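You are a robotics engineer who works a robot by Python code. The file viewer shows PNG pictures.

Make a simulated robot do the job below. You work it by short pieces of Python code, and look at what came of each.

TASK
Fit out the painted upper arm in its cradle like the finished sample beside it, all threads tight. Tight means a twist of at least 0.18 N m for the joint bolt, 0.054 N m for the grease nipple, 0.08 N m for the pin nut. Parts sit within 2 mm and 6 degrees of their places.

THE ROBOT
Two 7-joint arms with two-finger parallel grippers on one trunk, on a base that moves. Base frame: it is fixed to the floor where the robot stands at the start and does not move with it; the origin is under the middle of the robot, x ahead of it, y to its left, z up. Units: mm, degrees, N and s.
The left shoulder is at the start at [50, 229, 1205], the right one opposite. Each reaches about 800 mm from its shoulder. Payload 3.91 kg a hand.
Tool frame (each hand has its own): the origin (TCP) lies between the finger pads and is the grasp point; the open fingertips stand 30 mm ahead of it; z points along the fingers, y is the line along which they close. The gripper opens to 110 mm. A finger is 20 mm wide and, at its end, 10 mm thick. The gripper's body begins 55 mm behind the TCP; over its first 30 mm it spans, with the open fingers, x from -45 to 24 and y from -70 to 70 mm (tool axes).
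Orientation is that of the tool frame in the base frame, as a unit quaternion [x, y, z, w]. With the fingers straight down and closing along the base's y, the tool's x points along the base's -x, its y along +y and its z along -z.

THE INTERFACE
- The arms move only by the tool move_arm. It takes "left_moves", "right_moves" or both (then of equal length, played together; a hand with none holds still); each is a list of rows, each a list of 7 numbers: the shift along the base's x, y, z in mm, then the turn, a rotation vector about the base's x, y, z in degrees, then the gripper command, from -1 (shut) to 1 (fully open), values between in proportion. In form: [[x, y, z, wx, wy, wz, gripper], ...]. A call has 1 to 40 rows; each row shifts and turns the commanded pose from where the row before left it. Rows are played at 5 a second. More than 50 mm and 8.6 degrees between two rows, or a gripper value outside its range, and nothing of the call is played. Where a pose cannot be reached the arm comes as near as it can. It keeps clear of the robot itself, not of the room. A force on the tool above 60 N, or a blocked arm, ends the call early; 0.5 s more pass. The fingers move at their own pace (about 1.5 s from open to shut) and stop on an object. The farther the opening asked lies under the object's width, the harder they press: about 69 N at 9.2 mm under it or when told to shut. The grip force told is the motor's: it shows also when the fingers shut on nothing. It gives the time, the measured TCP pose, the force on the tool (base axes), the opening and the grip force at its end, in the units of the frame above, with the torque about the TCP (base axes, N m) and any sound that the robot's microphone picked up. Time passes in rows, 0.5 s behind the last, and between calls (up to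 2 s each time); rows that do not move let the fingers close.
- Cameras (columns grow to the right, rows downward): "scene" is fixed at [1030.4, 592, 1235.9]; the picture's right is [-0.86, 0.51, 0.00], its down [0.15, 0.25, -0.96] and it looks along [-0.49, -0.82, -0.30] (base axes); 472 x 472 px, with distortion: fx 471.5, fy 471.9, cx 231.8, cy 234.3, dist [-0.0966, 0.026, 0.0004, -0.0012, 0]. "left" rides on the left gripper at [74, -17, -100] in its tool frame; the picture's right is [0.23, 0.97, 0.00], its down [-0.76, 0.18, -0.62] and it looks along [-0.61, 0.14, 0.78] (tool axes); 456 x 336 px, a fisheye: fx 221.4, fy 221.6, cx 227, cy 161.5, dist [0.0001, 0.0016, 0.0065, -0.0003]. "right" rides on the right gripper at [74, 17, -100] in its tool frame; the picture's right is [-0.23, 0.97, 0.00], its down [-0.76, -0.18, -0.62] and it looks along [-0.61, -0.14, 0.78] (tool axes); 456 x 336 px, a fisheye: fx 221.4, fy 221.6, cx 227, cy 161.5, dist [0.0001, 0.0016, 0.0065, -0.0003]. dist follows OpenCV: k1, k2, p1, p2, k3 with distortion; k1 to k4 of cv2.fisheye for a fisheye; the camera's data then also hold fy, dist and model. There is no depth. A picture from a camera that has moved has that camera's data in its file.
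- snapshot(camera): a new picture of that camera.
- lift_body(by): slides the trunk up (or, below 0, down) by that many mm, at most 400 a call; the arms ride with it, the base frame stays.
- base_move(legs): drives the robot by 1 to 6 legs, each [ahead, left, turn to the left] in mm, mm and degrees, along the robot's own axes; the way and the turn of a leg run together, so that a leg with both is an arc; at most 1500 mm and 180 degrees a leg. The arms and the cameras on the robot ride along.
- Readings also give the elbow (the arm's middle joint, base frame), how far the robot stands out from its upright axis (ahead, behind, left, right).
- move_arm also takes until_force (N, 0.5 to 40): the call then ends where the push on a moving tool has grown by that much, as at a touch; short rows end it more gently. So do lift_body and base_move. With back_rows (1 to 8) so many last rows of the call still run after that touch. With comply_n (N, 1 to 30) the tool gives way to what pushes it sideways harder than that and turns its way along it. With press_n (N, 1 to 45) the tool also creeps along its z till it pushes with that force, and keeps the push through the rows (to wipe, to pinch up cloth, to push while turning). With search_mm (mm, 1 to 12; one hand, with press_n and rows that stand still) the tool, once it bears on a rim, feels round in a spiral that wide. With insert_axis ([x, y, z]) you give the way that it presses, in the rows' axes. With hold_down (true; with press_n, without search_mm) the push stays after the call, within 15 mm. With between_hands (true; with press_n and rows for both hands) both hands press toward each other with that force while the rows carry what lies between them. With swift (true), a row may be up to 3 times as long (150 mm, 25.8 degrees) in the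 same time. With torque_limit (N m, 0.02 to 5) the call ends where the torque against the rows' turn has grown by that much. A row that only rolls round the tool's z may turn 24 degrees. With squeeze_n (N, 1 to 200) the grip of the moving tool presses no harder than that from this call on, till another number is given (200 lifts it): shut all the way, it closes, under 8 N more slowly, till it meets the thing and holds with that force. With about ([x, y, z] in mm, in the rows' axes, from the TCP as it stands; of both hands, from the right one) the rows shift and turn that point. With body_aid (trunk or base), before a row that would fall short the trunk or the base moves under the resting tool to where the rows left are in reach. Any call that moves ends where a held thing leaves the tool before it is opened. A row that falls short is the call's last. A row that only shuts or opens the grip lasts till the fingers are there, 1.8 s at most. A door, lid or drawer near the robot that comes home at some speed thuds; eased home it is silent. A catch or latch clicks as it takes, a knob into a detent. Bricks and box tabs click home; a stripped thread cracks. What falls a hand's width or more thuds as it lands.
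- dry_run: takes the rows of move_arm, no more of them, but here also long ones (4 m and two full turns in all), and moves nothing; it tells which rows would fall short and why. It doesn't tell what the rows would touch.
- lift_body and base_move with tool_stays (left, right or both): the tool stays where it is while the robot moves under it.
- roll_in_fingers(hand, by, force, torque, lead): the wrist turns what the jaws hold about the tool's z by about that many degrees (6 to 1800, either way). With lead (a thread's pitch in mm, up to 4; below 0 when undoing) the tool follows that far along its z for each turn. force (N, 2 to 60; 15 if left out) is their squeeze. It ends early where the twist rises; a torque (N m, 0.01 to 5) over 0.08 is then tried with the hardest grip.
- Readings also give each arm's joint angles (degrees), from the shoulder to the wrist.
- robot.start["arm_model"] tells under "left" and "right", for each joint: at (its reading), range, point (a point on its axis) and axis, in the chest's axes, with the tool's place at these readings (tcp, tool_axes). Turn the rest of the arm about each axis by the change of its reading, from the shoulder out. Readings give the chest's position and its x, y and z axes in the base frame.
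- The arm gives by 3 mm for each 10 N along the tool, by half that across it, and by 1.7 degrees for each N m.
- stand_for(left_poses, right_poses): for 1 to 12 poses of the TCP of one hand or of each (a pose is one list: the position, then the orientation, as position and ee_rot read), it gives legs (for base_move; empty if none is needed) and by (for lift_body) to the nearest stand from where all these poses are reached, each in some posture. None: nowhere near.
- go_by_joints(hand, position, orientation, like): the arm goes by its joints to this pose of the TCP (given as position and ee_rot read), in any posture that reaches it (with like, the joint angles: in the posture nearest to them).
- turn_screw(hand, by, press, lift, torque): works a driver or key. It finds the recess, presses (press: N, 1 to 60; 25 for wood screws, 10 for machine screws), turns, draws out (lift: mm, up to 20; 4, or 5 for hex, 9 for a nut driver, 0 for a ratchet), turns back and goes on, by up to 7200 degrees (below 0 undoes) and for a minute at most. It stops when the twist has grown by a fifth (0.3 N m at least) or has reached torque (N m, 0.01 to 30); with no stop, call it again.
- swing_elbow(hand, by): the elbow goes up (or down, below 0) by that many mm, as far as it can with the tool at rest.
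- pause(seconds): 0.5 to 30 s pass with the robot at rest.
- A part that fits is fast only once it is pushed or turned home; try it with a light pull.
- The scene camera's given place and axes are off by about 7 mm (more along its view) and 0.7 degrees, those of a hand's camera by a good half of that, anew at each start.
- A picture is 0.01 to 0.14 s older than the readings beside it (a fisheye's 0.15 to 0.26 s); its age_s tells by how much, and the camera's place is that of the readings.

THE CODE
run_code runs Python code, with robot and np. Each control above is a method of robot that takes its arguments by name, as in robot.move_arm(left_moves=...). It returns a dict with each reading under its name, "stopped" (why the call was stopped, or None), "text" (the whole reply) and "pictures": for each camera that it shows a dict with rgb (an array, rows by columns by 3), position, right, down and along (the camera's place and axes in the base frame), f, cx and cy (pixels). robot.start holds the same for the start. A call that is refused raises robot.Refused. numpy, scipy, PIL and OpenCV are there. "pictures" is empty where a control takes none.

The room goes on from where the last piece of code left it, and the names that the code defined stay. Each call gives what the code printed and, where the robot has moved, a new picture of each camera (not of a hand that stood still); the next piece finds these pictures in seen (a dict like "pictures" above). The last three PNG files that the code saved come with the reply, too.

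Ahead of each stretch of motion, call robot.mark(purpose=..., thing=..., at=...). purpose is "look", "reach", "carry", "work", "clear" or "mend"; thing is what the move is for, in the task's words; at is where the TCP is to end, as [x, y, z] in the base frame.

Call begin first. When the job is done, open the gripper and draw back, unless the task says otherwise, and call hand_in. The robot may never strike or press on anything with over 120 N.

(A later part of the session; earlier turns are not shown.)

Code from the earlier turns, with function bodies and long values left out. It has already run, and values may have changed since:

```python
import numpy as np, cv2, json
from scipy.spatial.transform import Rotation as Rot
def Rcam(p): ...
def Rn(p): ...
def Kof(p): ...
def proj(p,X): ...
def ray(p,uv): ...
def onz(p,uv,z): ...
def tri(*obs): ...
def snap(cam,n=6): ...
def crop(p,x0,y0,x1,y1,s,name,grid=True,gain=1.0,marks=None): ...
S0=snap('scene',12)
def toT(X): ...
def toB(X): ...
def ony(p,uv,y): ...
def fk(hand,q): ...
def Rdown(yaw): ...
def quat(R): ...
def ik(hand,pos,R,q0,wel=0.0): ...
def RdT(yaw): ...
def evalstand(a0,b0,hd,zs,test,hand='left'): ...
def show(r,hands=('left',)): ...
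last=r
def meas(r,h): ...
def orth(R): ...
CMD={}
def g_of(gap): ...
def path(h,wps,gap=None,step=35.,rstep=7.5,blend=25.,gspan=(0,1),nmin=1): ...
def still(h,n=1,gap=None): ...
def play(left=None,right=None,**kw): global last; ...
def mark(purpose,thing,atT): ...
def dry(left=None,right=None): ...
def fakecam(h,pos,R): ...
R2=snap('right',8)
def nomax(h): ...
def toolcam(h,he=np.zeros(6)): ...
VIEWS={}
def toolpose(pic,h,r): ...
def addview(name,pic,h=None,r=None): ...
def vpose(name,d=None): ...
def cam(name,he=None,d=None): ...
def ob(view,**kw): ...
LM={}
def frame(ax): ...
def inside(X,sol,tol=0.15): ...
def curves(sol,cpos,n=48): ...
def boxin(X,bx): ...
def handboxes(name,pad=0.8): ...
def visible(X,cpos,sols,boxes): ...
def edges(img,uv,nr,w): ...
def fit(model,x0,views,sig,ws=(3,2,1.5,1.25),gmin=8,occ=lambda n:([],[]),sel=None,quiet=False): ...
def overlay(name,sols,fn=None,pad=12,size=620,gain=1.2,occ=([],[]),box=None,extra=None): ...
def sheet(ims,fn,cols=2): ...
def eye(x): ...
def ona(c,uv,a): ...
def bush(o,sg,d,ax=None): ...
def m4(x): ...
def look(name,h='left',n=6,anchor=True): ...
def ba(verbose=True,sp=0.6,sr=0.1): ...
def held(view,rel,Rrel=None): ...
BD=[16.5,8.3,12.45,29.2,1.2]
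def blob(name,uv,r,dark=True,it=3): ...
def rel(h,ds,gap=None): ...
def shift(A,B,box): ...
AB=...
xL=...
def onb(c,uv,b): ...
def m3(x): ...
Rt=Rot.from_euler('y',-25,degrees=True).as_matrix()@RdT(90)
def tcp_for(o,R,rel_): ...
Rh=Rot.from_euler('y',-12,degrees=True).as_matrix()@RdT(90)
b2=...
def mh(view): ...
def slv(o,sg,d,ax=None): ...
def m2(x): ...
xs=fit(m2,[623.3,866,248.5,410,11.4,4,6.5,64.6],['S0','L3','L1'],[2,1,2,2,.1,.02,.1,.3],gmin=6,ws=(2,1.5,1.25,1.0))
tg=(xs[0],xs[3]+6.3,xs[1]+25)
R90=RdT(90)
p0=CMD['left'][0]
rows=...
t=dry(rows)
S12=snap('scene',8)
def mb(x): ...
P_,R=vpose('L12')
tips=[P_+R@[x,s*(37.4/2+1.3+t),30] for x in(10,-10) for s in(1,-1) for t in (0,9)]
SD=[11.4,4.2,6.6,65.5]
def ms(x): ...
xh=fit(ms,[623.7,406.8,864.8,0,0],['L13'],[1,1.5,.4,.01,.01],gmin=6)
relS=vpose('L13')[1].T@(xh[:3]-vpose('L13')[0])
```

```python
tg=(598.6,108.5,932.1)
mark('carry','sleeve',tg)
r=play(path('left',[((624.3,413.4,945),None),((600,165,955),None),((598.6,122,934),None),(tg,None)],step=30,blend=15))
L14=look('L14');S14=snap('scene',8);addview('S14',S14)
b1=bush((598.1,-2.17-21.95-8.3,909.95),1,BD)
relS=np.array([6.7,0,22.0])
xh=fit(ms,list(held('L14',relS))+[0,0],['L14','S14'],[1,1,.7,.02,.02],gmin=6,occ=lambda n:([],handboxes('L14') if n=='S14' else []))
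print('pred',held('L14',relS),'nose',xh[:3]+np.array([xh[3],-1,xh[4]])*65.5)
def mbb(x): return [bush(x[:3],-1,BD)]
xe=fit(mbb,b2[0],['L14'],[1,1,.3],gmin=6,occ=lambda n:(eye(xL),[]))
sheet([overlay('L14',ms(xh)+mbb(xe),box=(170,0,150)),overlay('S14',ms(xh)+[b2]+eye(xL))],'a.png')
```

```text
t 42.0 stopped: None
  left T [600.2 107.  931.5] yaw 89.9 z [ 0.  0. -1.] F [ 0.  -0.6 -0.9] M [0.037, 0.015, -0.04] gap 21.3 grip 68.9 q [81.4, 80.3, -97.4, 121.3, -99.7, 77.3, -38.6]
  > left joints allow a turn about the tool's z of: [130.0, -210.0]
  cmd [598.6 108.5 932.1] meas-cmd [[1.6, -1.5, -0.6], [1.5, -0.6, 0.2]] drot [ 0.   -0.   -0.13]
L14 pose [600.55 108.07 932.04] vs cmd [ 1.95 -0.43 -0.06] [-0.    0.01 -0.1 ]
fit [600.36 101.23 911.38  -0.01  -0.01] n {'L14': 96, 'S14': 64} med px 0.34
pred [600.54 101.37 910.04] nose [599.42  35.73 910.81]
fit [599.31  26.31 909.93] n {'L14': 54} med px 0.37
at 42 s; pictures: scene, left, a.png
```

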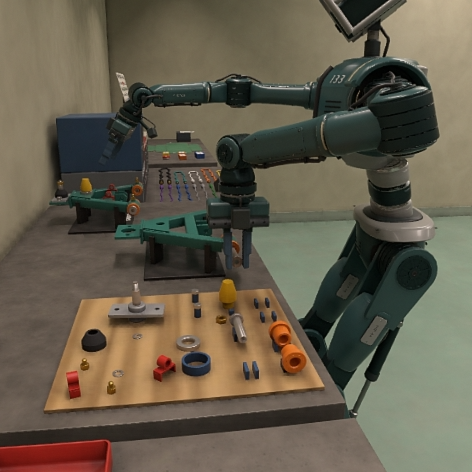

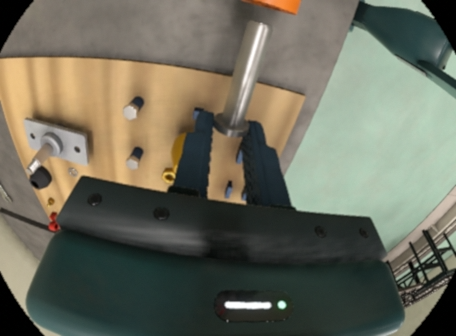

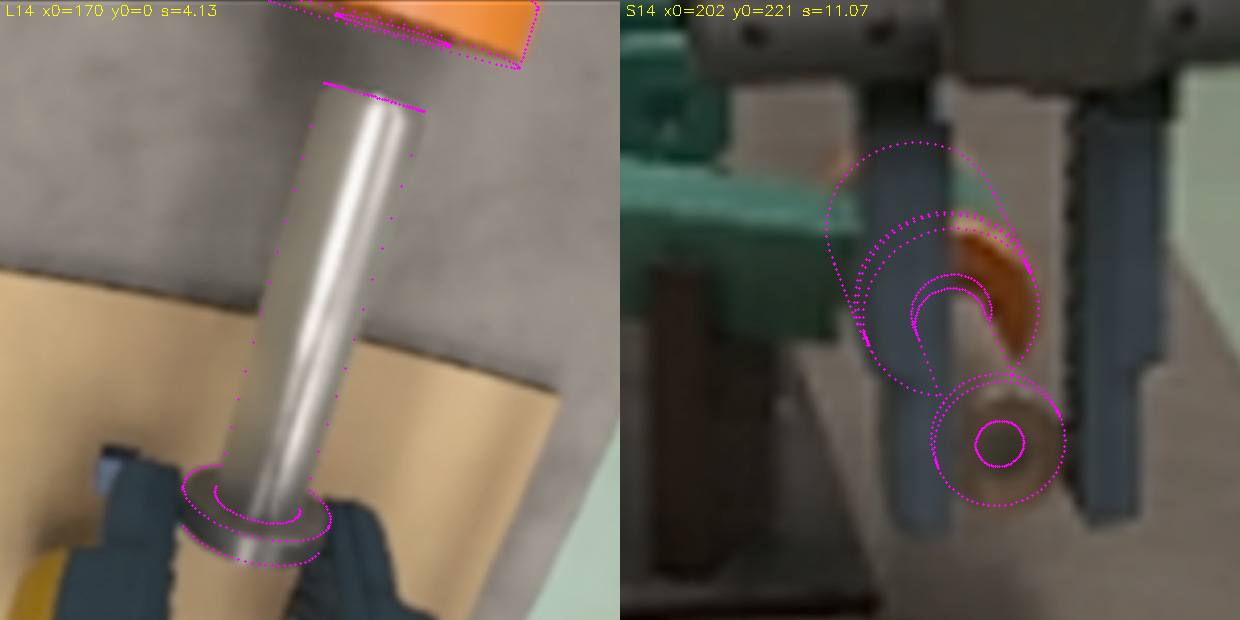

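```python
mark('work','sleeve',(599.5,39,932))
r=play(rel('left',[(-1.0,-4,-.3,0,0,.8),(0,-2.5,0),(0,-2.5,0),(0,-3,0)]+[(0,-5,0)]*11),until_force=6)
L15=look('L15',anchor=False)
crop(L15,170,0,320,160,5,'a.png',gain=1.2)
```

```text
t 45.4 stopped: None
  left T [598.5  42.9 931.6] yaw 91.1 z [ 0.  0. -1.] F [ 0.6  1.1 -1.3] M [0.059, 0.013, 0.01] gap 21.3 grip 68.9 q [80.3, 69.9, -95.9, 123.3, -101.2, 79.4, -25.1]
  > left joints allow a turn about the tool's z of: [140.0, -190.0]
  cmd [599.55  41.07 931.74] meas-cmd [[-1.1, 1.8, -0.1], [-0.8, 1.2, 0.9]] drot [ 0.1  -0.06  0.3 ]
L15 pose [599.09  42.72 932.52] vs cmd [-0.47  1.64  0.78] [ 0.06 -0.03  0.17]
at 45 s; pictures: scene, left, a.png
```

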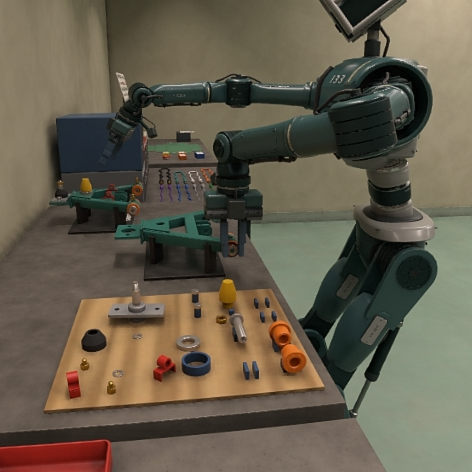

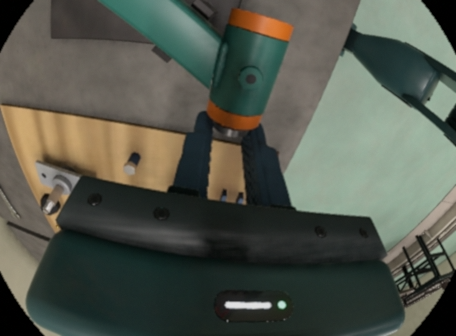

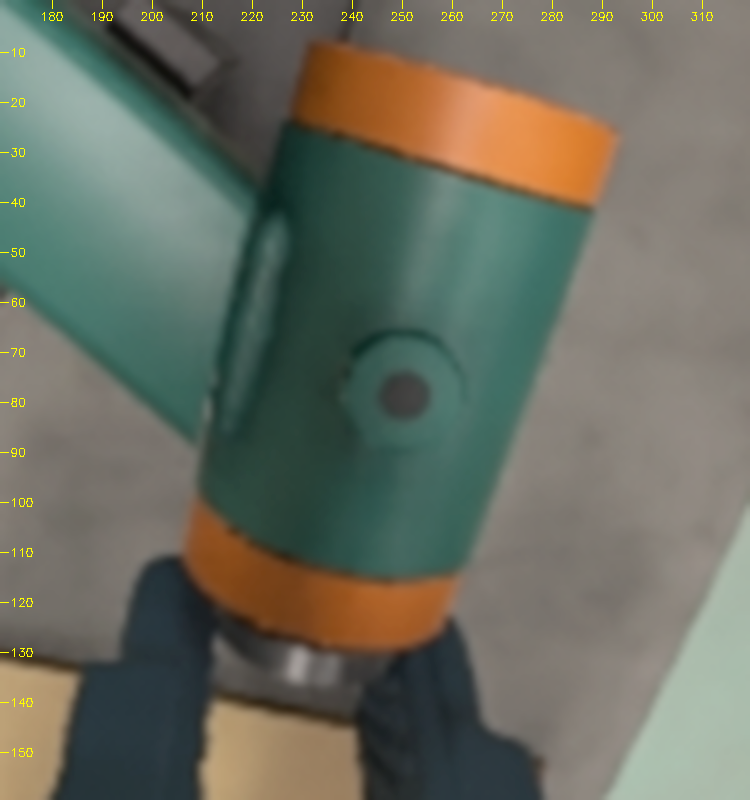

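```python
r=play(rel('left',[(0,-2,-.2),(0,-2,0)]+[(0,-1.5,0)]*6),until_force=22)
L16=look('L16',anchor=False)
crop(L16,170,0,320,160,5,'a.png',gain=1.2)
```

```text
t 47.8 stopped: stopped in row 8 (left hand): the force on the tool changed by as much as was asked; the commanded pose now lies on the row's line, as far along as the tool got
  left T [598.1  38.3 933.1] yaw 91.0 z [-0.01  0.02 -1.  ] F [-1.2  7.3 -2.3] M [0.147, -0.016, -0.07] gap 21.3 grip 69.2 q [80.1, 68.4, -95.7, 123.2, -101.5, 80.9, -23.5]
  > left joints allow a turn about the tool's z of: [140.0, -190.0]
  > stopped in row 8 (left hand): the force on the tool changed by as much as was asked; the commanded pose now lies on the row's line, as far along as the tool got
  cmd [599.55  28.07 931.54] meas-cmd [[-1.5, 10.2, 1.6], [-1.7, 10.0, 0.6]] drot [1.17 0.32 0.21]
  re-anchored [597.97  38.2  932.64]
L16 pose [598.14  38.55 932.43] vs cmd [ 0.17  0.35 -0.21] [1.15 0.31 0.29]
at 48 s; pictures: scene, left, a.png
```

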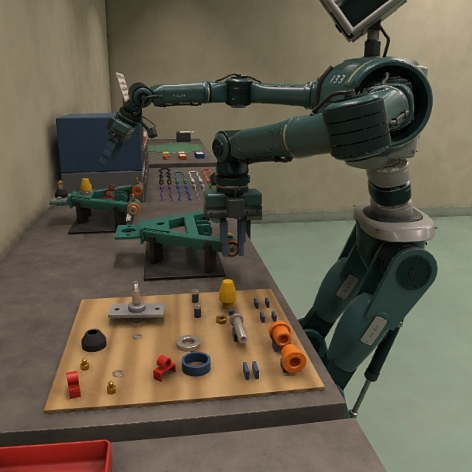

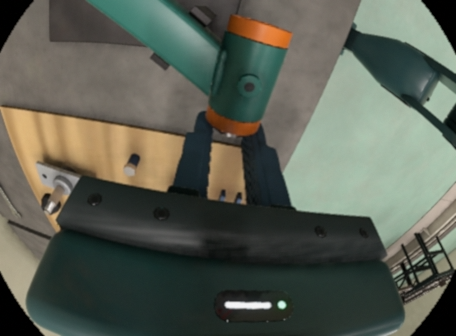

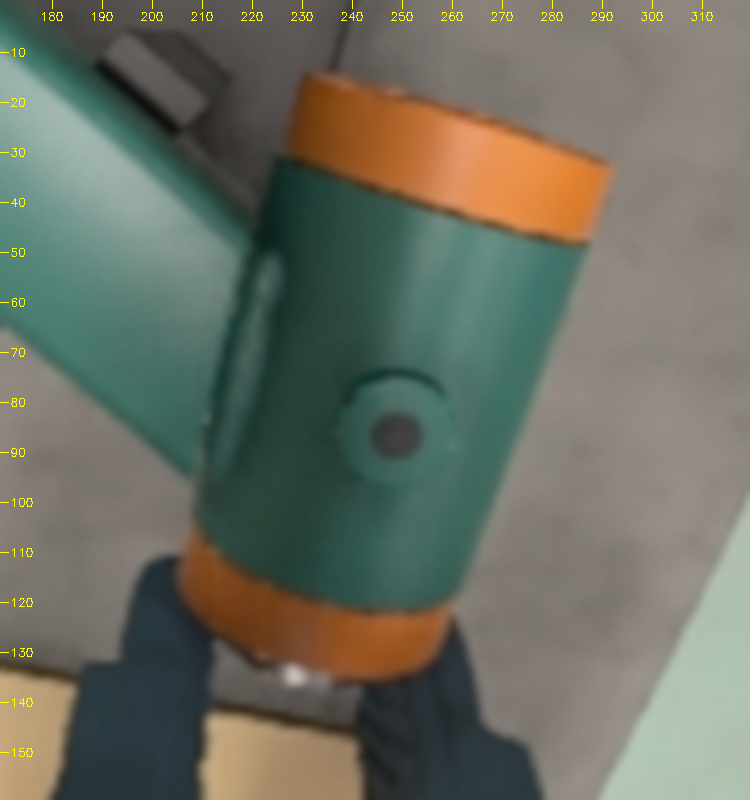

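```python
def stack(x):
    c=np.array(x[:3]);e=np.array([x[3],1,0]);t=x[4]
    return [(c,e,[(-21.95-t,16.5),(-21.95,16.5),(-21.95,17),(21.95,17),(21.95,16.5),(21.95+t,16.5)],[])]
for v in ('L15','L16'):
    xe=fit(stack,[598.1,-2.17,909.95,0,8.2],[v],[1,1,.5,.01,.5],gmin=6)
    P_,R=vpose(v);print(v,'bush face',xe[1]+21.95+xe[4],'finger front at axis',(P_+R@[10,0,22])[1],'flange inner',(P_+R@[6.7+4.2,0,22])[1])
hs=slv(held('L16',relS),-1,SD)
overlay('L16',stack(xe)+[hs],'a.png',size=900,box=(190,80,90))
crop(R2,25,0,125,70,11,'b.png',gain=1.3)
```

```text
fit [599.53  -3.36 912.49   0.     8.46] n {'L15': 180} med px 0.22
L15 bush face 27.043720903944035 finger front at axis 32.73990822758978 flange inner 31.840037266480046
fit [598.26  -3.63 911.95   0.     8.45] n {'L16': 176} med px 0.26
L16 bush face 26.76860130618835 finger front at axis 29.000589381562826 flange inner 28.100935467485463
at 48 s; pictures: a.png, b.png
```

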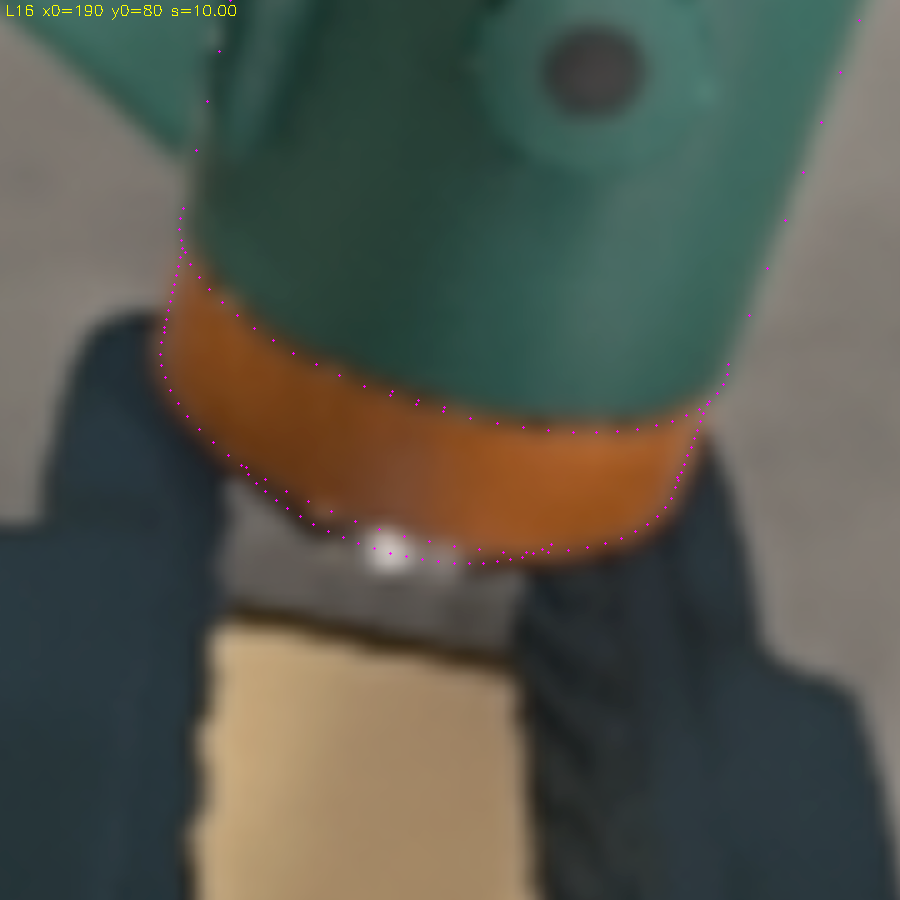

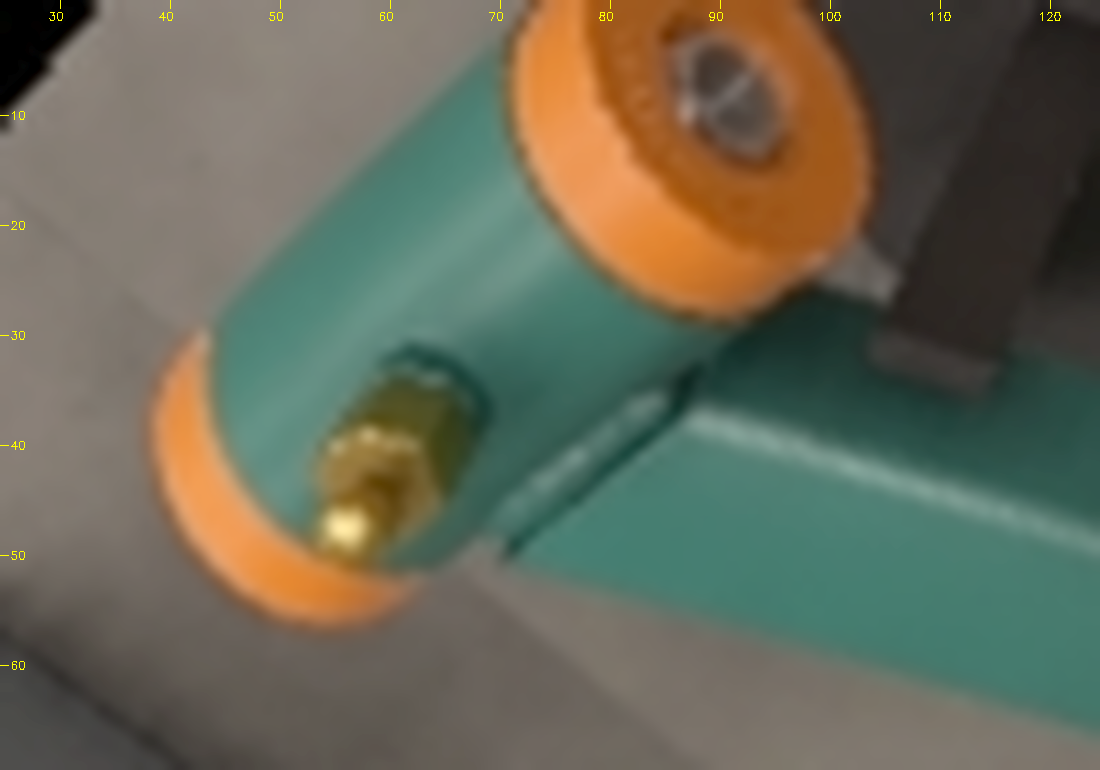

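```python
r=play(rel('left',[(0,2,0),(0,2,0),(0,2,0),(0,1.5,0)]))
L17=look('L17',anchor=False)
crop(L17,170,0,320,160,5,'a.png',gain=1.2)
```

```text
t 48.8 stopped: None
  left T [597.7  44.  932.9] yaw 90.6 z [ 0. -0. -1.] F [ 1.6 -1.3 -5.3] M [0.047, -0.035, 0.04] gap 21.3 grip 69.1 q [79.8, 70.3, -95.5, 123.5, -101.3, 79.3, -25.6]
  > left joints allow a turn about the tool's z of: [140.0, -200.0]
  cmd [597.97  45.7  932.64] meas-cmd [[-0.3, -1.7, 0.3], [-0.2, -2.3, -0.4]] drot [-0.06 -0.1  -0.2 ]
L17 pose [598.3   43.92 932.2 ] vs cmd [ 0.33 -1.79 -0.43] [-0.09 -0.03 -0.2 ]
at 49 s; pictures: scene, left, a.png
```

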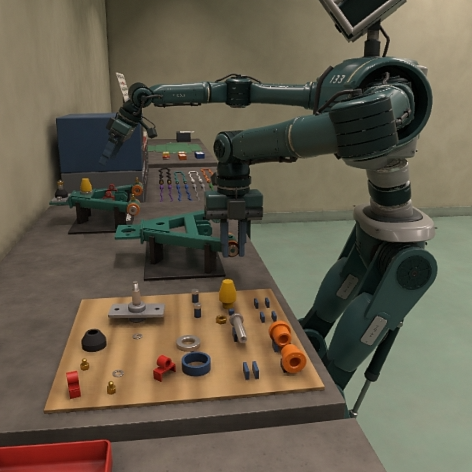

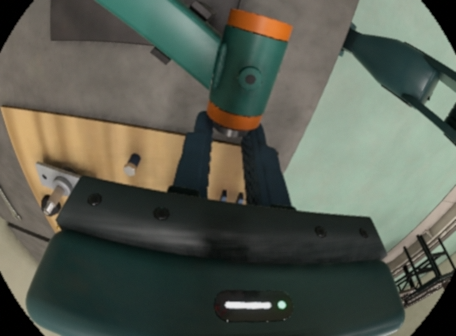

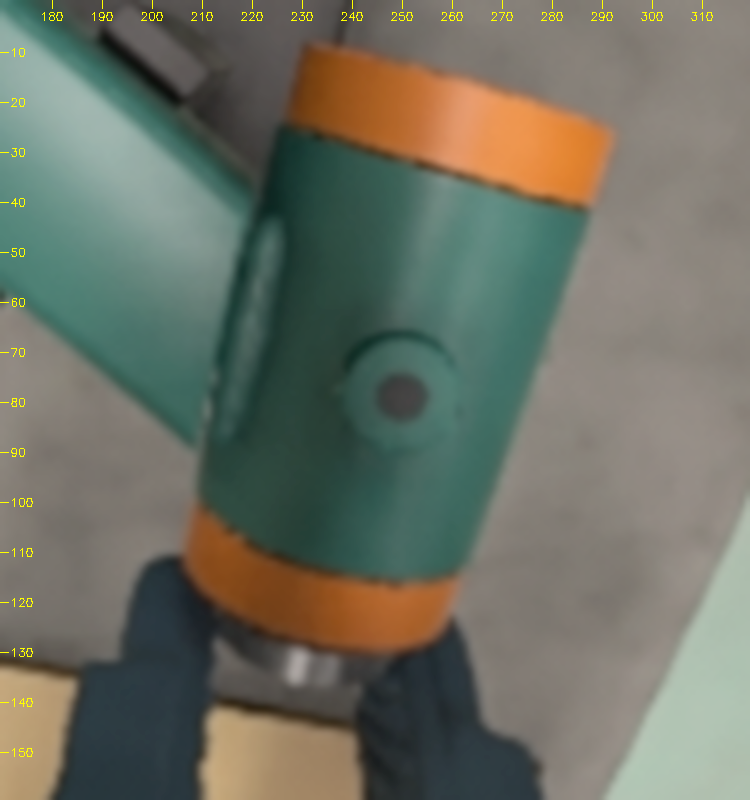

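```python
mark('mend','sleeve',(598.2,40,931.6))
r=play(still('left',1,gap=28))
L18=look('L18',anchor=True)
crop(L18,190,80,280,160,9,'a.png',gain=1.5)
```

```text
t 49.8 stopped: None
  left T [597.8  44.2 932.9] yaw 90.6 z [ 0. -0. -1.] F [-0.1  0.3 -0.1] M [0.022, -0.002, -0.01] gap 28.3 grip 0.1 q [79.8, 70.3, -95.5, 123.3, -101.3, 79.3, -25.7]
  > left joints allow a turn about the tool's z of: [140.0, -200.0]
  cmd [597.97  45.7  932.64] meas-cmd [[-0.1, -1.5, 0.3], [0.5, -1.6, -0.5]] drot [-0.06 -0.1  -0.2 ]
L18 pose [598.66  44.25 932.16] vs cmd [ 0.69 -1.45 -0.48] [-0.07 -0.03 -0.16]
at 50 s; pictures: scene, left, a.png
```

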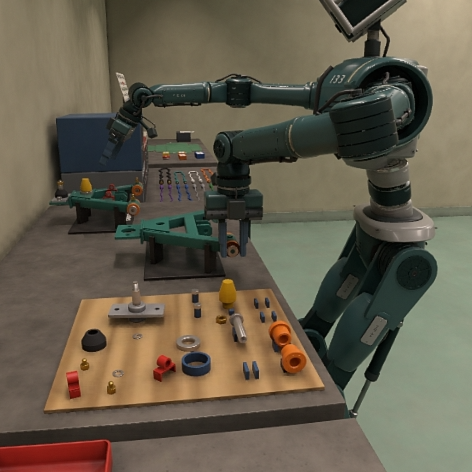

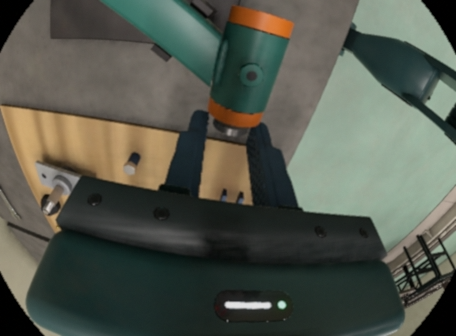

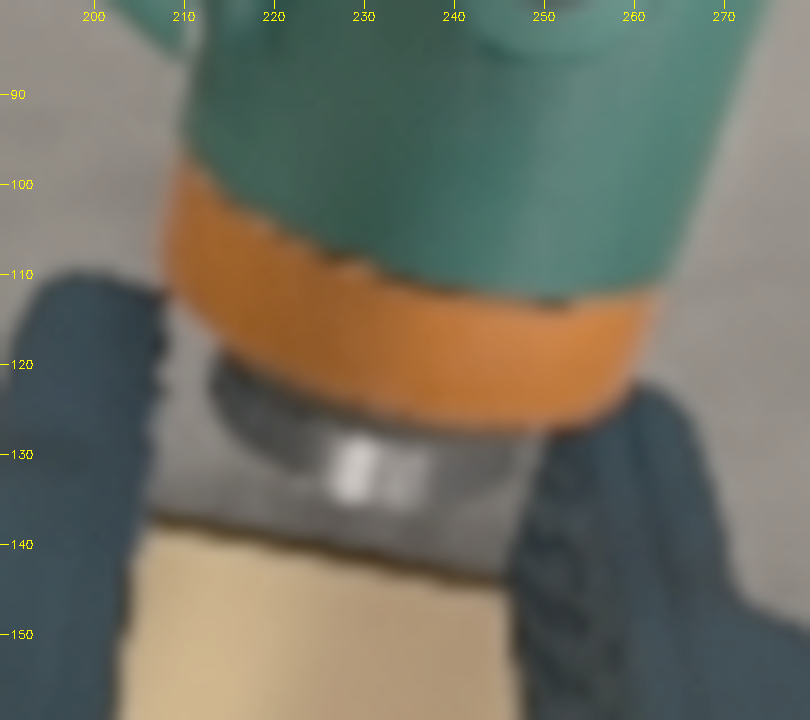

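```python
xe=fit(stack,[598.1,-2.17,909.95,0,8.3],['L18'],[1,1,.01,.01,.3],gmin=6)
xe2=fit(stack,[598.1,-2.17,909.95,0,8.3],['L18'],[1,1,2,.01,.3],gmin=6)
P_,R=vpose('L18')
for z in (909.95,xe2[2]):
    X=onz(cam('L18'),(230.5,136.3),z+11.4);print(z,'flange outer',X,'finger front',P_[1]-10)
def mf(x): return [slv(x[:3],-1,SD)]
xf=fit(mf,[598.5,37,909.95],['L18'],[1,1.5,.01],gmin=5,occ=lambda n:(stack(xe),[]))
overlay('L18',mf(xf)+stack(xe),'a.png',size=900,box=(190,80,90),extra=[P_+R@[10,s*15.5,z] for s in(1,-1) for z in (22,30)])
```

```text
fit [598.69  -3.14 909.95  -0.     8.76] n {'L18': 161} med px 0.24
fit [598.79  -3.28 911.67  -0.     8.56] n {'L18': 184} med px 0.24
909.95 flange outer [598.26  38.62 921.35] finger front 34.25240672969877
911.6690977872925 flange outer [598.55  37.57 923.07] finger front 34.25240672969877
fit [598.61  37.79 909.95] n {'L18': 56} med px 0.17
at 50 s; pictures: a.png
```

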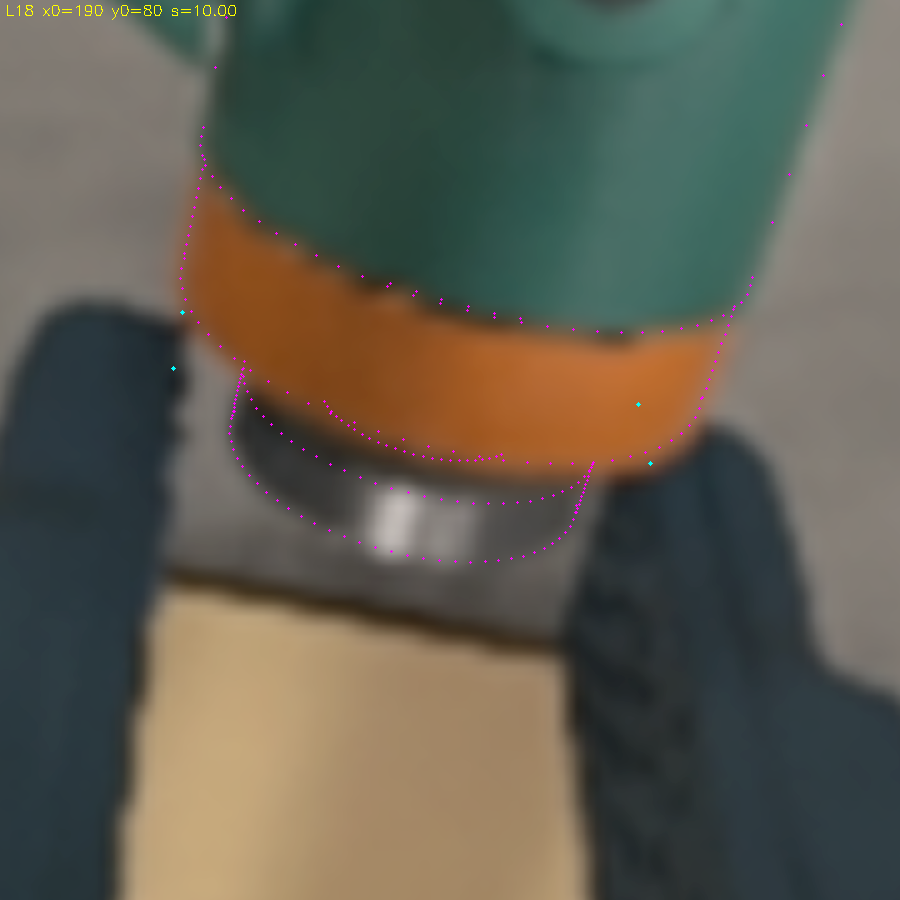

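```python
r=play(rel('left',[(0,1.5,-.5)])+still('left',1,gap=0))
if r['left_finger_gap']>19:
    mark('work','sleeve',(598.3,39.5,931.7))
    r=play(rel('left',[(0,-3,0),(0,-2.5,0),(0,-2,0)]+[(0,-1.5,0)]*8),until_force=26)
L19=look('L19',anchor=False)
crop(L19,190,80,280,160,9,'a.png',gain=1.5)
```

```text
t 50.5 stopped: None
  left T [599.3  45.6 932.4] yaw 90.6 z [ 0. -0. -1.] F [-0.5  0.2 -0.3] M [-0.024, 0.033, 0.02] gap 21.5 grip 69.4 q [79.8, 70.6, -95.4, 123.2, -101.2, 79.3, -26.1]
  > left joints allow a turn about the tool's z of: [140.0, -200.0]
  cmd [598.66  45.75 931.66] meas-cmd [[0.6, -0.1, 0.7], [0.3, 0.2, 0.9]] drot [-0.06 -0.1  -0.2 ]
t 53.3 stopped: stopped in row 11 (left hand): the force on the tool changed by as much as was asked; the commanded pose now lies on the row's line, as far along as the tool got
  left T [598.7  39.6 932.5] yaw 91.2 z [-0.    0.03 -1.  ] F [0.  5.  0.6] M [0.169, -0.017, -0.03] gap 21.5 grip 69.4 q [79.6, 68.6, -95.1, 123.2, -101.8, 81.3, -23.5]
  > left joints allow a turn about the tool's z of: [140.0, -190.0]
  > stopped in row 11 (left hand): the force on the tool changed by as much as was asked; the commanded pose now lies on the row's line, as far along as the tool got
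  cmd [598.66  26.25 931.66] meas-cmd [[0.1, 13.3, 0.8], [-1.2, 12.9, -0.4]] drot [1.53 0.23 0.37]
  re-anchored [598.1   39.36 931.9 ]
L19 pose [598.55  39.61 931.82] vs cmd [ 0.44  0.25 -0.08] [1.45 0.21 0.39]
at 53 s; pictures: scene, left, a.png
```

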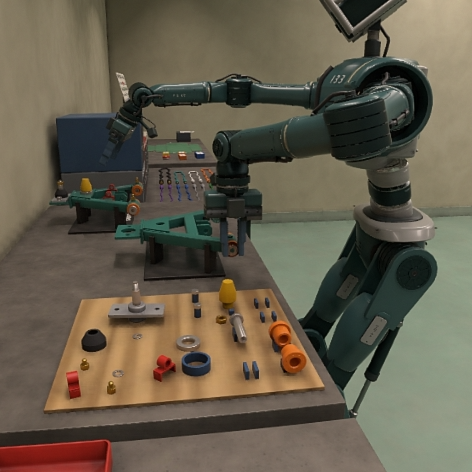

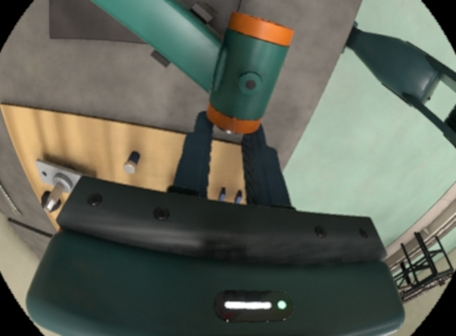

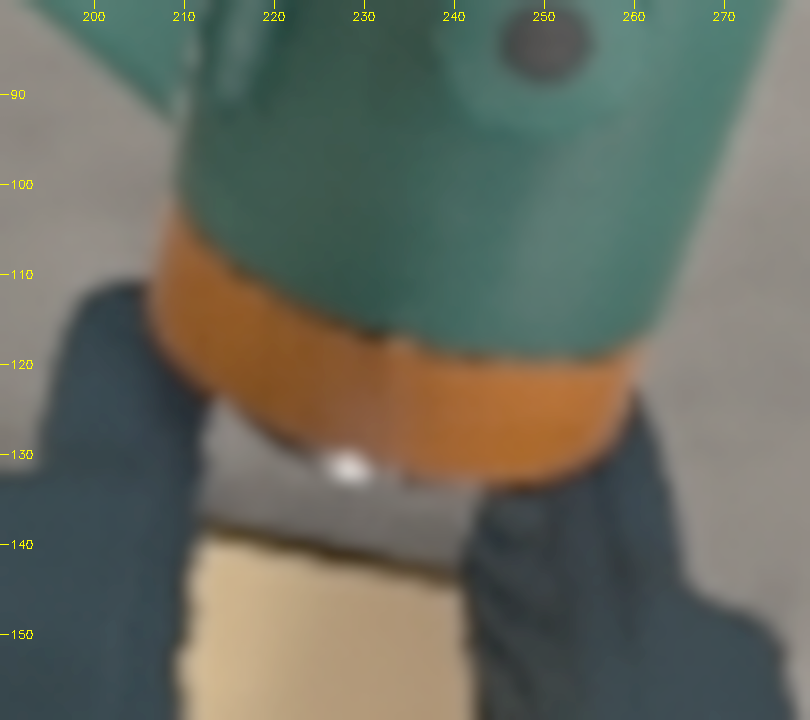

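```python
r=play(rel('left',[(0,2,0),(0,2,0),(0,1.8,0)])+still('left',2))
L20=look('L20',anchor=False)
crop(L20,190,80,280,160,9,'a.png',gain=1.5)
```

```text
t 54.4 stopped: None
  left T [598.3  43.  932.1] yaw 90.9 z [ 0.  0. -1.] F [ 1.5 -0.9 -0.4] M [0.085, 0.002, 0.02] gap 21.5 grip 69.1 q [79.3, 69.8, -94.9, 123.4, -101.5, 79.8, -25.1]
  > left joints allow a turn about the tool's z of: [140.0, -190.0]
  cmd [598.1   45.16 931.9 ] meas-cmd [[0.2, -2.2, 0.2], [0.5, -4.0, -0.7]] drot [ 0.1  -0.06  0.05]
L20 pose [598.91  42.77 931.56] vs cmd [ 0.81 -2.4  -0.34] [ 0.14 -0.01 -0.03]
at 54 s; pictures: scene, a.png
```

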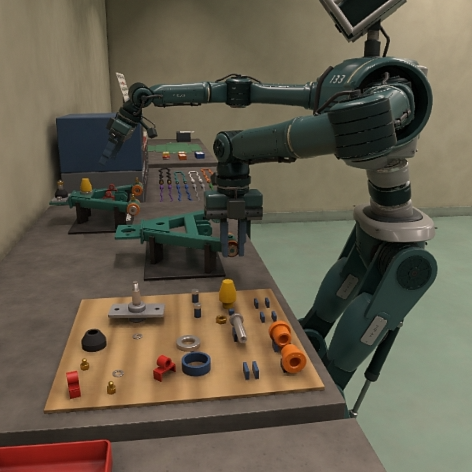

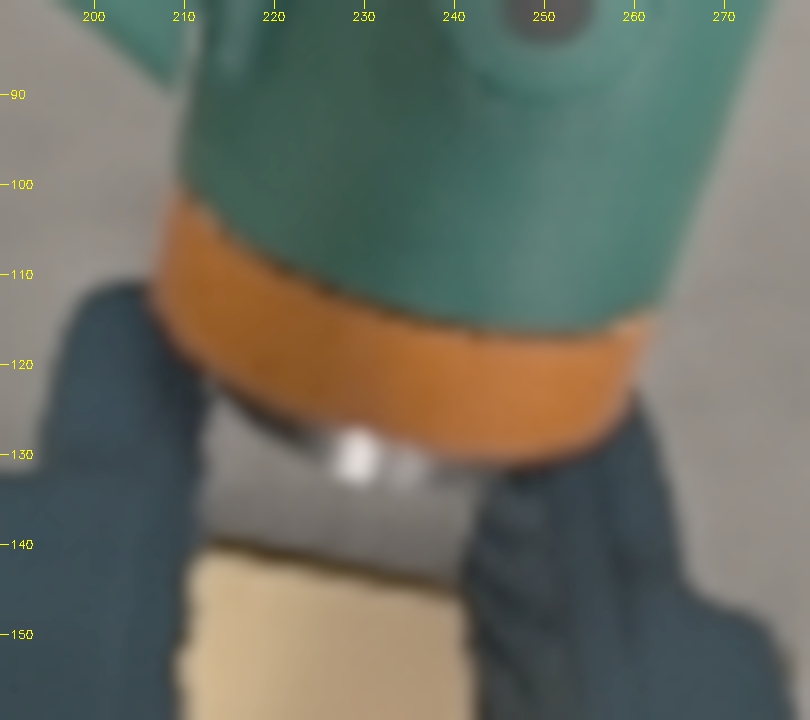

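```python
mark('work','sleeve',(598.3,39.3,931.7))
r=play(rel('left',[(0,-3,0)]*6+[(0,-1.5,0)]*8),until_force=40)
L21=look('L21',anchor=False);S21=snap('scene',8)
for k,b in AB.items(): print(k,shift(S0,S21,b))
crop(L21,190,80,280,160,9,'a.png',gain=1.5)
```

```text
t 56.9 stopped: stopped in row 10 (left hand): the force on the tool changed by as much as was asked; the commanded pose now lies on the row's line, as far along as the tool got
  left T [599.2  39.2 932.1] yaw 91.3 z [-0.01  0.05 -1.  ] F [-3.1  6.5  1.3] M [0.2, 0.039, -0.04] gap 21.5 grip 69.1 q [79.4, 67.5, -94.7, 122.9, -102.3, 83.0, -22.6]
  > left joints allow a turn about the tool's z of: [150.0, -190.0]
  > stopped in row 10 (left hand): the force on the tool changed by as much as was asked; the commanded pose now lies on the row's line, as far along as the tool got
  cmd [598.1   15.16 931.9 ] meas-cmd [[1.1, 24.0, 0.2], [0.9, 24.3, 0.5]] drot [2.99 0.36 0.53]
  re-anchored [599.12  39.32 932.25]
L21 pose [599.42  39.51 932.55] vs cmd [0.3 0.2 0.3] [2.96 0.36 0.51]
tip [ 0.   -0.03]
bump [-0.   -0.03]
legL [ 0.21 -0.03]
window [0.07 0.06]
cradle [0.02 0.  ]
post [0.07 0.08]
at 57 s; pictures: scene, a.png
```

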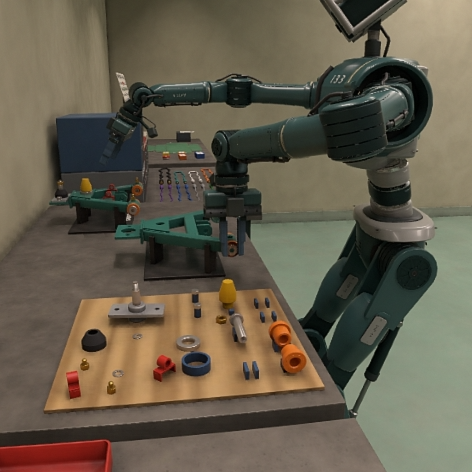

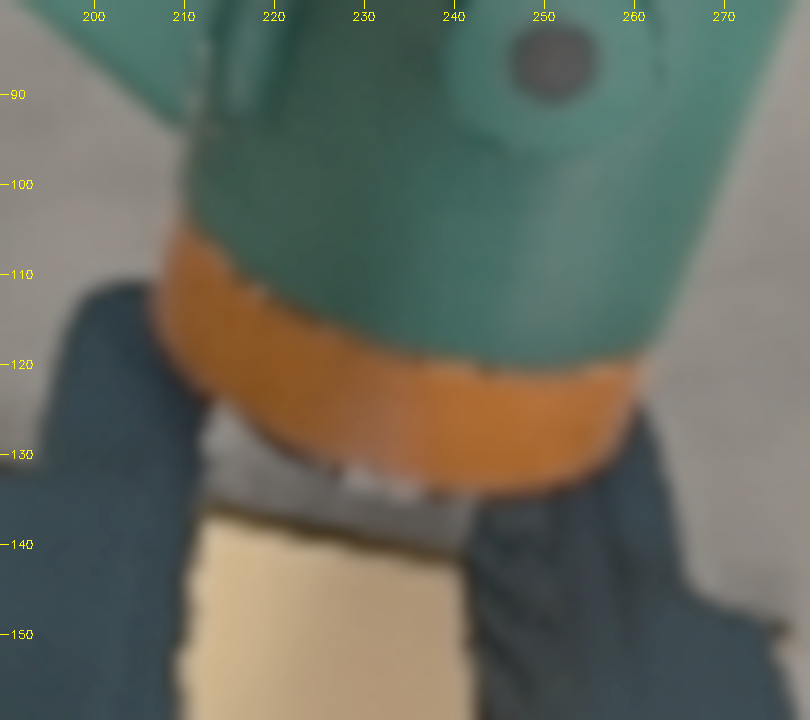

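```python
mark('clear','sleeve',(598.5,46,945))
r=play(still('left',1,gap=38))
L22=look('L22',anchor=True);S22=snap('scene',8);addview('S22',S22)
xe=fit(stack,[598.1,-2.17,909.95,0,8.3],['L22'],[1,1,1,.01,.3],gmin=6)
hs=slv((xe[0],xe[1]+21.95+xe[4]+4.2,xe[2]),-1,SD)
overlay('L22',[hs]+stack(xe),'a.png',size=900,box=(190,80,90))
```

```text
t 57.9 stopped: None
  left T [599.2  39.5 932.2] yaw 91.3 z [-0.01  0.05 -1.  ] F [0.3 0.  1.2] M [-0.032, -0.002, 0.05] gap 38.5 grip 0.1 q [79.3, 67.5, -94.7, 123.0, -102.3, 83.0, -22.6]
  > left joints allow a turn about the tool's z of: [150.0, -190.0]
  cmd [599.12  39.32 932.25] meas-cmd [[0.1, 0.2, -0.1], [-1.0, -0.1, -0.3]] drot [2.99 0.36 0.53]
L22 pose [599.07  39.67 932.5 ] vs cmd [-0.05  0.35  0.25] [2.99 0.4  0.5 ]
fit [598.54  -3.52 911.16   0.     8.42] n {'L22': 189} med px 0.20
at 58 s; pictures: scene, left, a.png
```

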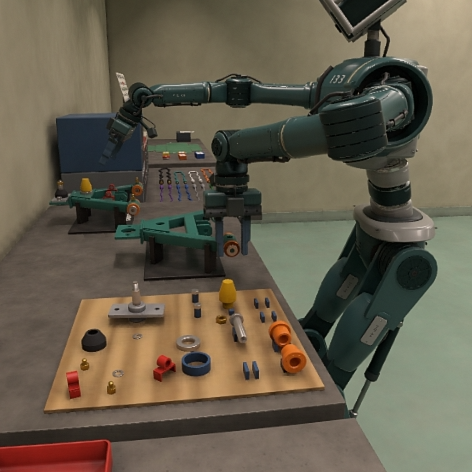

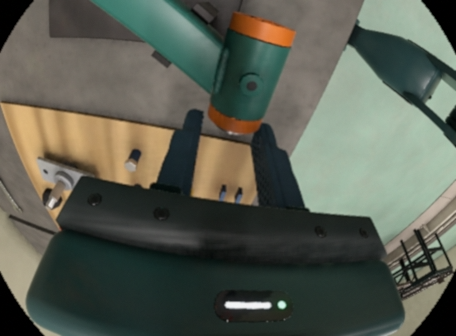

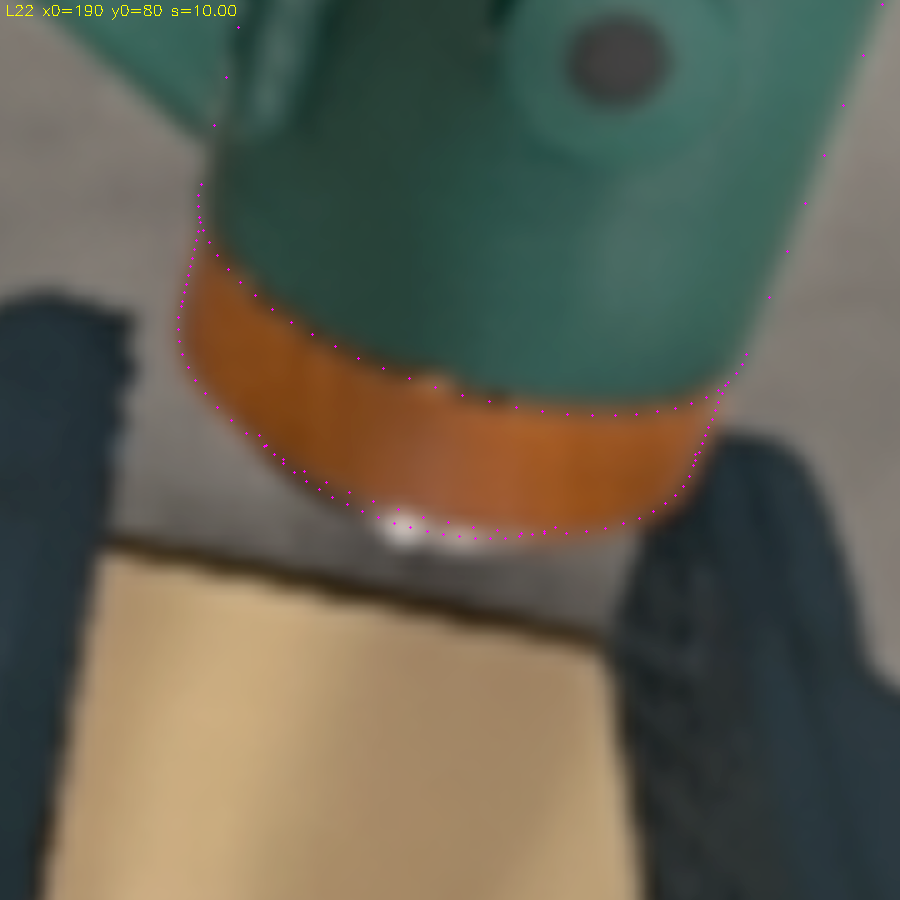

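```python
tg=np.array([563.9+1.0,390.8+3.2+1.2,867.6+23.5+1.5])   # includes the sag seen at this reach
p0=CMD['left'][0]
mark('reach','bushing',tg)
r=play(path('left',[(p0+[0,12,28],R90),((590,120,965),None),((tg[0],tg[1],945),None),(tg,None)],gap=46,gspan=(.2,.6),blend=15))
L23=look('L23')
def mB(sg):
    return lambda x:[bush(x[:3],sg,BD,ax=np.array([x[3],sg,x[4]]))]
xh=fit(mB(-1),[563.9,390.8,867.6,0,0],['L23'],[1,1,.05,.01,.003],gmin=6)
overlay('L23',mB(-1)(xh),'a.png',size=600,pad=25)
```

```text
t 61.7 stopped: None
  left T [564.8 392.4 894. ] yaw 90.4 z [-0.    0.05 -1.  ] F [-0.3  0.4 -0.3] M [0.015, 0.017, 0.03] gap 46.4 grip 0.1 q [77.2, 100.9, -102.9, 89.2, -89.9, 64.6, -91.6]
  > left joints allow a turn about the tool's z of: [80.0, -260.0]
  cmd [564.9 395.2 892.6] meas-cmd [[-0.1, -2.8, 1.4], [0.3, -3.8, 0.0]] drot [2.7  0.12 0.44]
L23 pose [565.18 392.27 893.59] vs cmd [ 0.28 -2.93  0.99] [2.65 0.11 0.42]
fit [565.01 388.9  869.25   0.01  -0.01] n {'L23': 197} med px 0.22
at 62 s; pictures: scene, left, a.png
```

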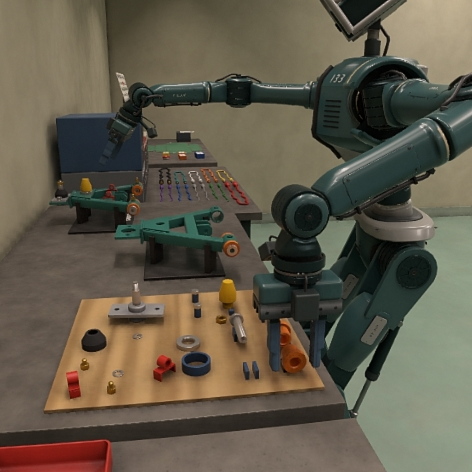

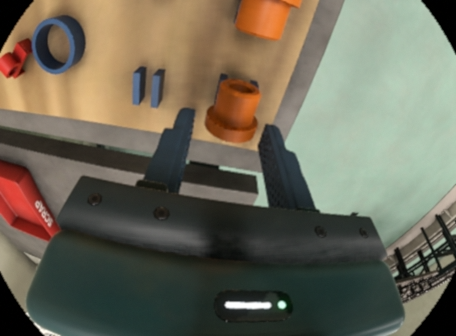

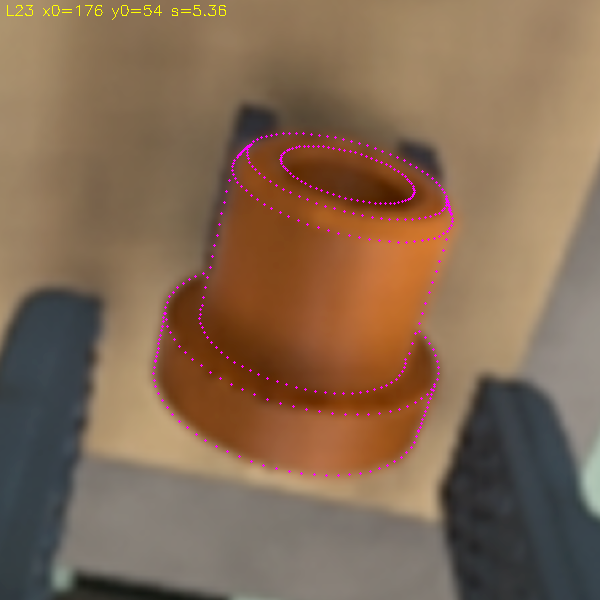

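```python
def fit(model,x0,views,sig,ws=(3,2,1.5,1.25),gmin=8,occ=lambda n:([],[]),sel=None,quiet=False,neff=25):
    x0=np.array(x0,float);x=x0.copy();sig=np.array(sig,float);cams={n:cam(n) for n in views}
    def allc(x,c):
        cs=[curves(s,c['position']) if not isinstance(s,dict) else (s['P'],s['T']) for s in model(x)];return np.vstack([a for a,_ in cs]),np.vstack([b for _,b in cs])
    for w in ws:
        D={}
        for n,c in cams.items():
            X,T=allc(x,c);so,bo=occ(n);vis=visible(X,c['position'],[s for s in model(x) if not isinstance(s,dict)]+so,handboxes(n)+bo)
            if sel is not None: vis&=sel(n,X)
            uv=proj(c,X);t=proj(c,X+.1*T)-uv;t/=np.linalg.norm(t,axis=1)[:,None]+1e-12;nr=np.c_[-t[:,1],t[:,0]]
            H,W=c['rgb'].shape[:2];vis&=(uv[:,0]>2)&(uv[:,1]>2)&(uv[:,0]<W-3)&(uv[:,1]<H-3)
            d,g=edges(c['rgb'].astype(float),uv,nr,w);vis&=g>gmin
            D[n]=(vis,uv[vis]+nr[vis]*d[vis,None],nr[vis],np.sqrt(np.clip(g[vis]/25,0,1))*np.sqrt(min(1,neff/max(vis.sum(),1))))
        def data(x): return np.concatenate([((proj(c,allc(x,c)[0][D[n][0]])-D[n][1])*D[n][2]).sum(1) for n,c in cams.items()])
        wt=np.concatenate([D[n][3] for n in cams])
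        for it in range(4):
            e=data(x);J=np.array([(data(x+np.eye(len(x))[k]*sig[k]*1e-2)-e)/1e-2 for k in range(len(x))]).T
            ww=wt/.3/np.sqrt(1+(e/(.3*w))**2)
            A=np.vstack([J*ww[:,None],np.eye(len(x))]);b=np.r_[-e*ww,-(x-x0)/sig]
            x=x+np.linalg.lstsq(A,b,rcond=None)[0]*sig
    fit.sd=np.sqrt(np.diag(np.linalg.inv(A.T@A)))*sig
    if not quiet: print('fit',x.round(2),'sd',fit.sd.round(2),'n',{n:int(D[n][0].sum()) for n in D},'med px %.2f'%(np.median(np.abs(data(x)))))
    return x
def look(name,h='left',n=6,anchor=True):
    p=snap(h,n);addview(name,p,h,last);VIEWS[name]['gap']=last[h+'_finger_gap']
    v=VIEWS[name];dr=np.degrees(Rot.from_matrix(v['R']@CMD[h][1].T).as_rotvec());print(name,'pose',v['p'].round(2),'vs cmd',(v['p']-CMD[h][0]).round(2),dr.round(2))
    if anchor:
        CMD[h][0]=v['p'].copy()
        if np.linalg.norm(dr)>.25: CMD[h][1]=v['R'].copy()
    return p
CMD['left'][1]=VIEWS['L23']['R'].copy()
fit(lambda x:[bush(x[:3],-1,x[3:8])],[563.9,390.8,867.6]+BD,['L23','L12','S0','L0'],[1,1,1,.5,.5,.5,1,.5],gmin=6)
xh=fit(mB(-1),[563.9,390.8,867.6,0,0],['L23'],[1,1.5,.3,.01,.003],gmin=6)
```

```text
fit [564.48 390.44 867.26  16.66   8.25  12.67  29.27   1.72] sd [0.06 0.14 0.12 0.07 0.17 0.08 0.15 0.17] n {'L23': 157, 'L12': 238, 'S0': 146, 'L0': 214} med px 0.34
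fit [564.86 389.63 867.83   0.01   0.  ] sd [0.11 0.16 0.25 0.01 0.  ] n {'L23': 204} med px 0.37
at 62 s; pictures: none, as the robot has not moved
```

```python
BD=[16.66,8.25,12.65,29.27,1.6]
r=play(path('left',[((564.9,392.9,891.1),R90)],nmin=1)+still('left',1,gap=0))
L24=look('L24')
xh=fit(mB(-1),[564.9,389.7,867.6,0,0],['L24'],[1,1.5,.3,.01,.003],gmin=6)
P_,R=vpose('L24');relB=R.T@(xh[:3]-P_);print(relB);relB[1]=0
tg=tcp_for((598.5,-252.2+21.95+29.3+7,909.95),Rt,relB);print(tg)
rows=path('left',[((564.9,392.9,935),R90),((580,150,995),Rh),((587,-150,995),Rt),((tg[0],tg[1]+12,945),None),(tg,None)],step=35,blend=18)
t=dry(rows)
if 'every row' in t:
    mark('carry','bushing',tg)
    r=play(rows)
    L25=look('L25');S25=snap('scene',8);addview('S25',S25)
    hb=bush(held('L25',relB),-1,BD)
    xR=fit(eye,[598.5,-252.2,909.95,17.03,43.87,13,0],['L25','S0','L1'],[1,1.5,1,.01,.01,.01,.005],gmin=6,occ=lambda n:([hb] if n=='L25' else [],[]))
    xe=fit(eye,xR,['L25'],[1,1.5,.3,.01,.01,.01,.005],gmin=6,occ=lambda n:([hb],[]))
    xh=fit(mB(-1),list(hb[0])+[0,0],['L25'],[.5,.5,.3,.01,.01],gmin=6,occ=lambda n:(eye(xe),[]));print('pred',hb[0])
    sheet([overlay('L25',mB(-1)(xh)+eye(xe)),overlay('S25',mB(-1)(xh)+eye(xR))],'a.png')
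```

```text
t 62.6 stopped: None
  left T [563.9 393.6 890.5] yaw 90.0 z [ 0.  0. -1.] F [-2.1  1.5  0.7] M [0.046, 0.073, -0.05] gap 32.4 grip 69.2 q [77.2, 100.7, -103.5, 87.1, -86.1, 64.1, -95.3]
  > left joints allow a turn about the tool's z of: [70.0, -260.0]
  cmd [564.9 392.9 891.1] meas-cmd [[-1.0, 0.7, -0.6], [-1.0, 0.3, -1.0]] drot [ 0.   -0.    0.03]
L24 pose [564.28 393.52 890.79] vs cmd [-0.62  0.62 -0.31] [ 0.04 -0.04  0.06]
fit [564.22 390.29 867.91  -0.     0.  ] sd [0.14 0.13 0.25 0.01 0.  ] n {'L24': 149} med px 0.30
[ 3.25  0.07 22.88]
[ 588.83 -190.7   930.69]
21 rows; every row is in reach
t 67.4 stopped: None
  left T [ 589.4 -190.9  933. ] yaw 90.1 z [ 0.42 -0.   -0.91] F [ 0.2 -0.3 -0.2] M [0.03, -0.02, -0.01] gap 32.4 grip 69.1 q [77.2, 24.4, -97.8, 121.0, -130.4, 92.6, 18.1]
  > left joints allow a turn about the tool's z of: [220.0, -180.0]
  cmd [ 588.83 -190.7   930.69] meas-cmd [[0.6, -0.2, 2.3], [1.1, 0.0, -0.0]] drot [-0.07  0.26  0.05]
L25 pose [ 589.92 -190.68  931.79] vs cmd [1.09 0.03 1.11] [-0.11  0.25  0.05]
fit [ 599.44 -252.69  909.17   17.03   43.87   13.     -0.  ] sd [0.1  0.08 0.19 0.01 0.01 0.01 0.  ] n {'L25': 51, 'S0': 91, 'L1': 73} med px 0.39
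fit [ 599.4  -253.    909.57   17.03   43.87   13.     -0.  ] sd [0.11 0.08 0.2  0.01 0.01 0.01 0.  ] n {'L25': 51} med px 0.31
fit [ 599.46 -193.82  911.04   -0.     -0.01] sd [0.15 0.13 0.25 0.01 0.01] n {'L25': 178} med px 0.20
pred [ 599.51 -193.96  911.02]
at 67 s; pictures: scene, left, a.png
```

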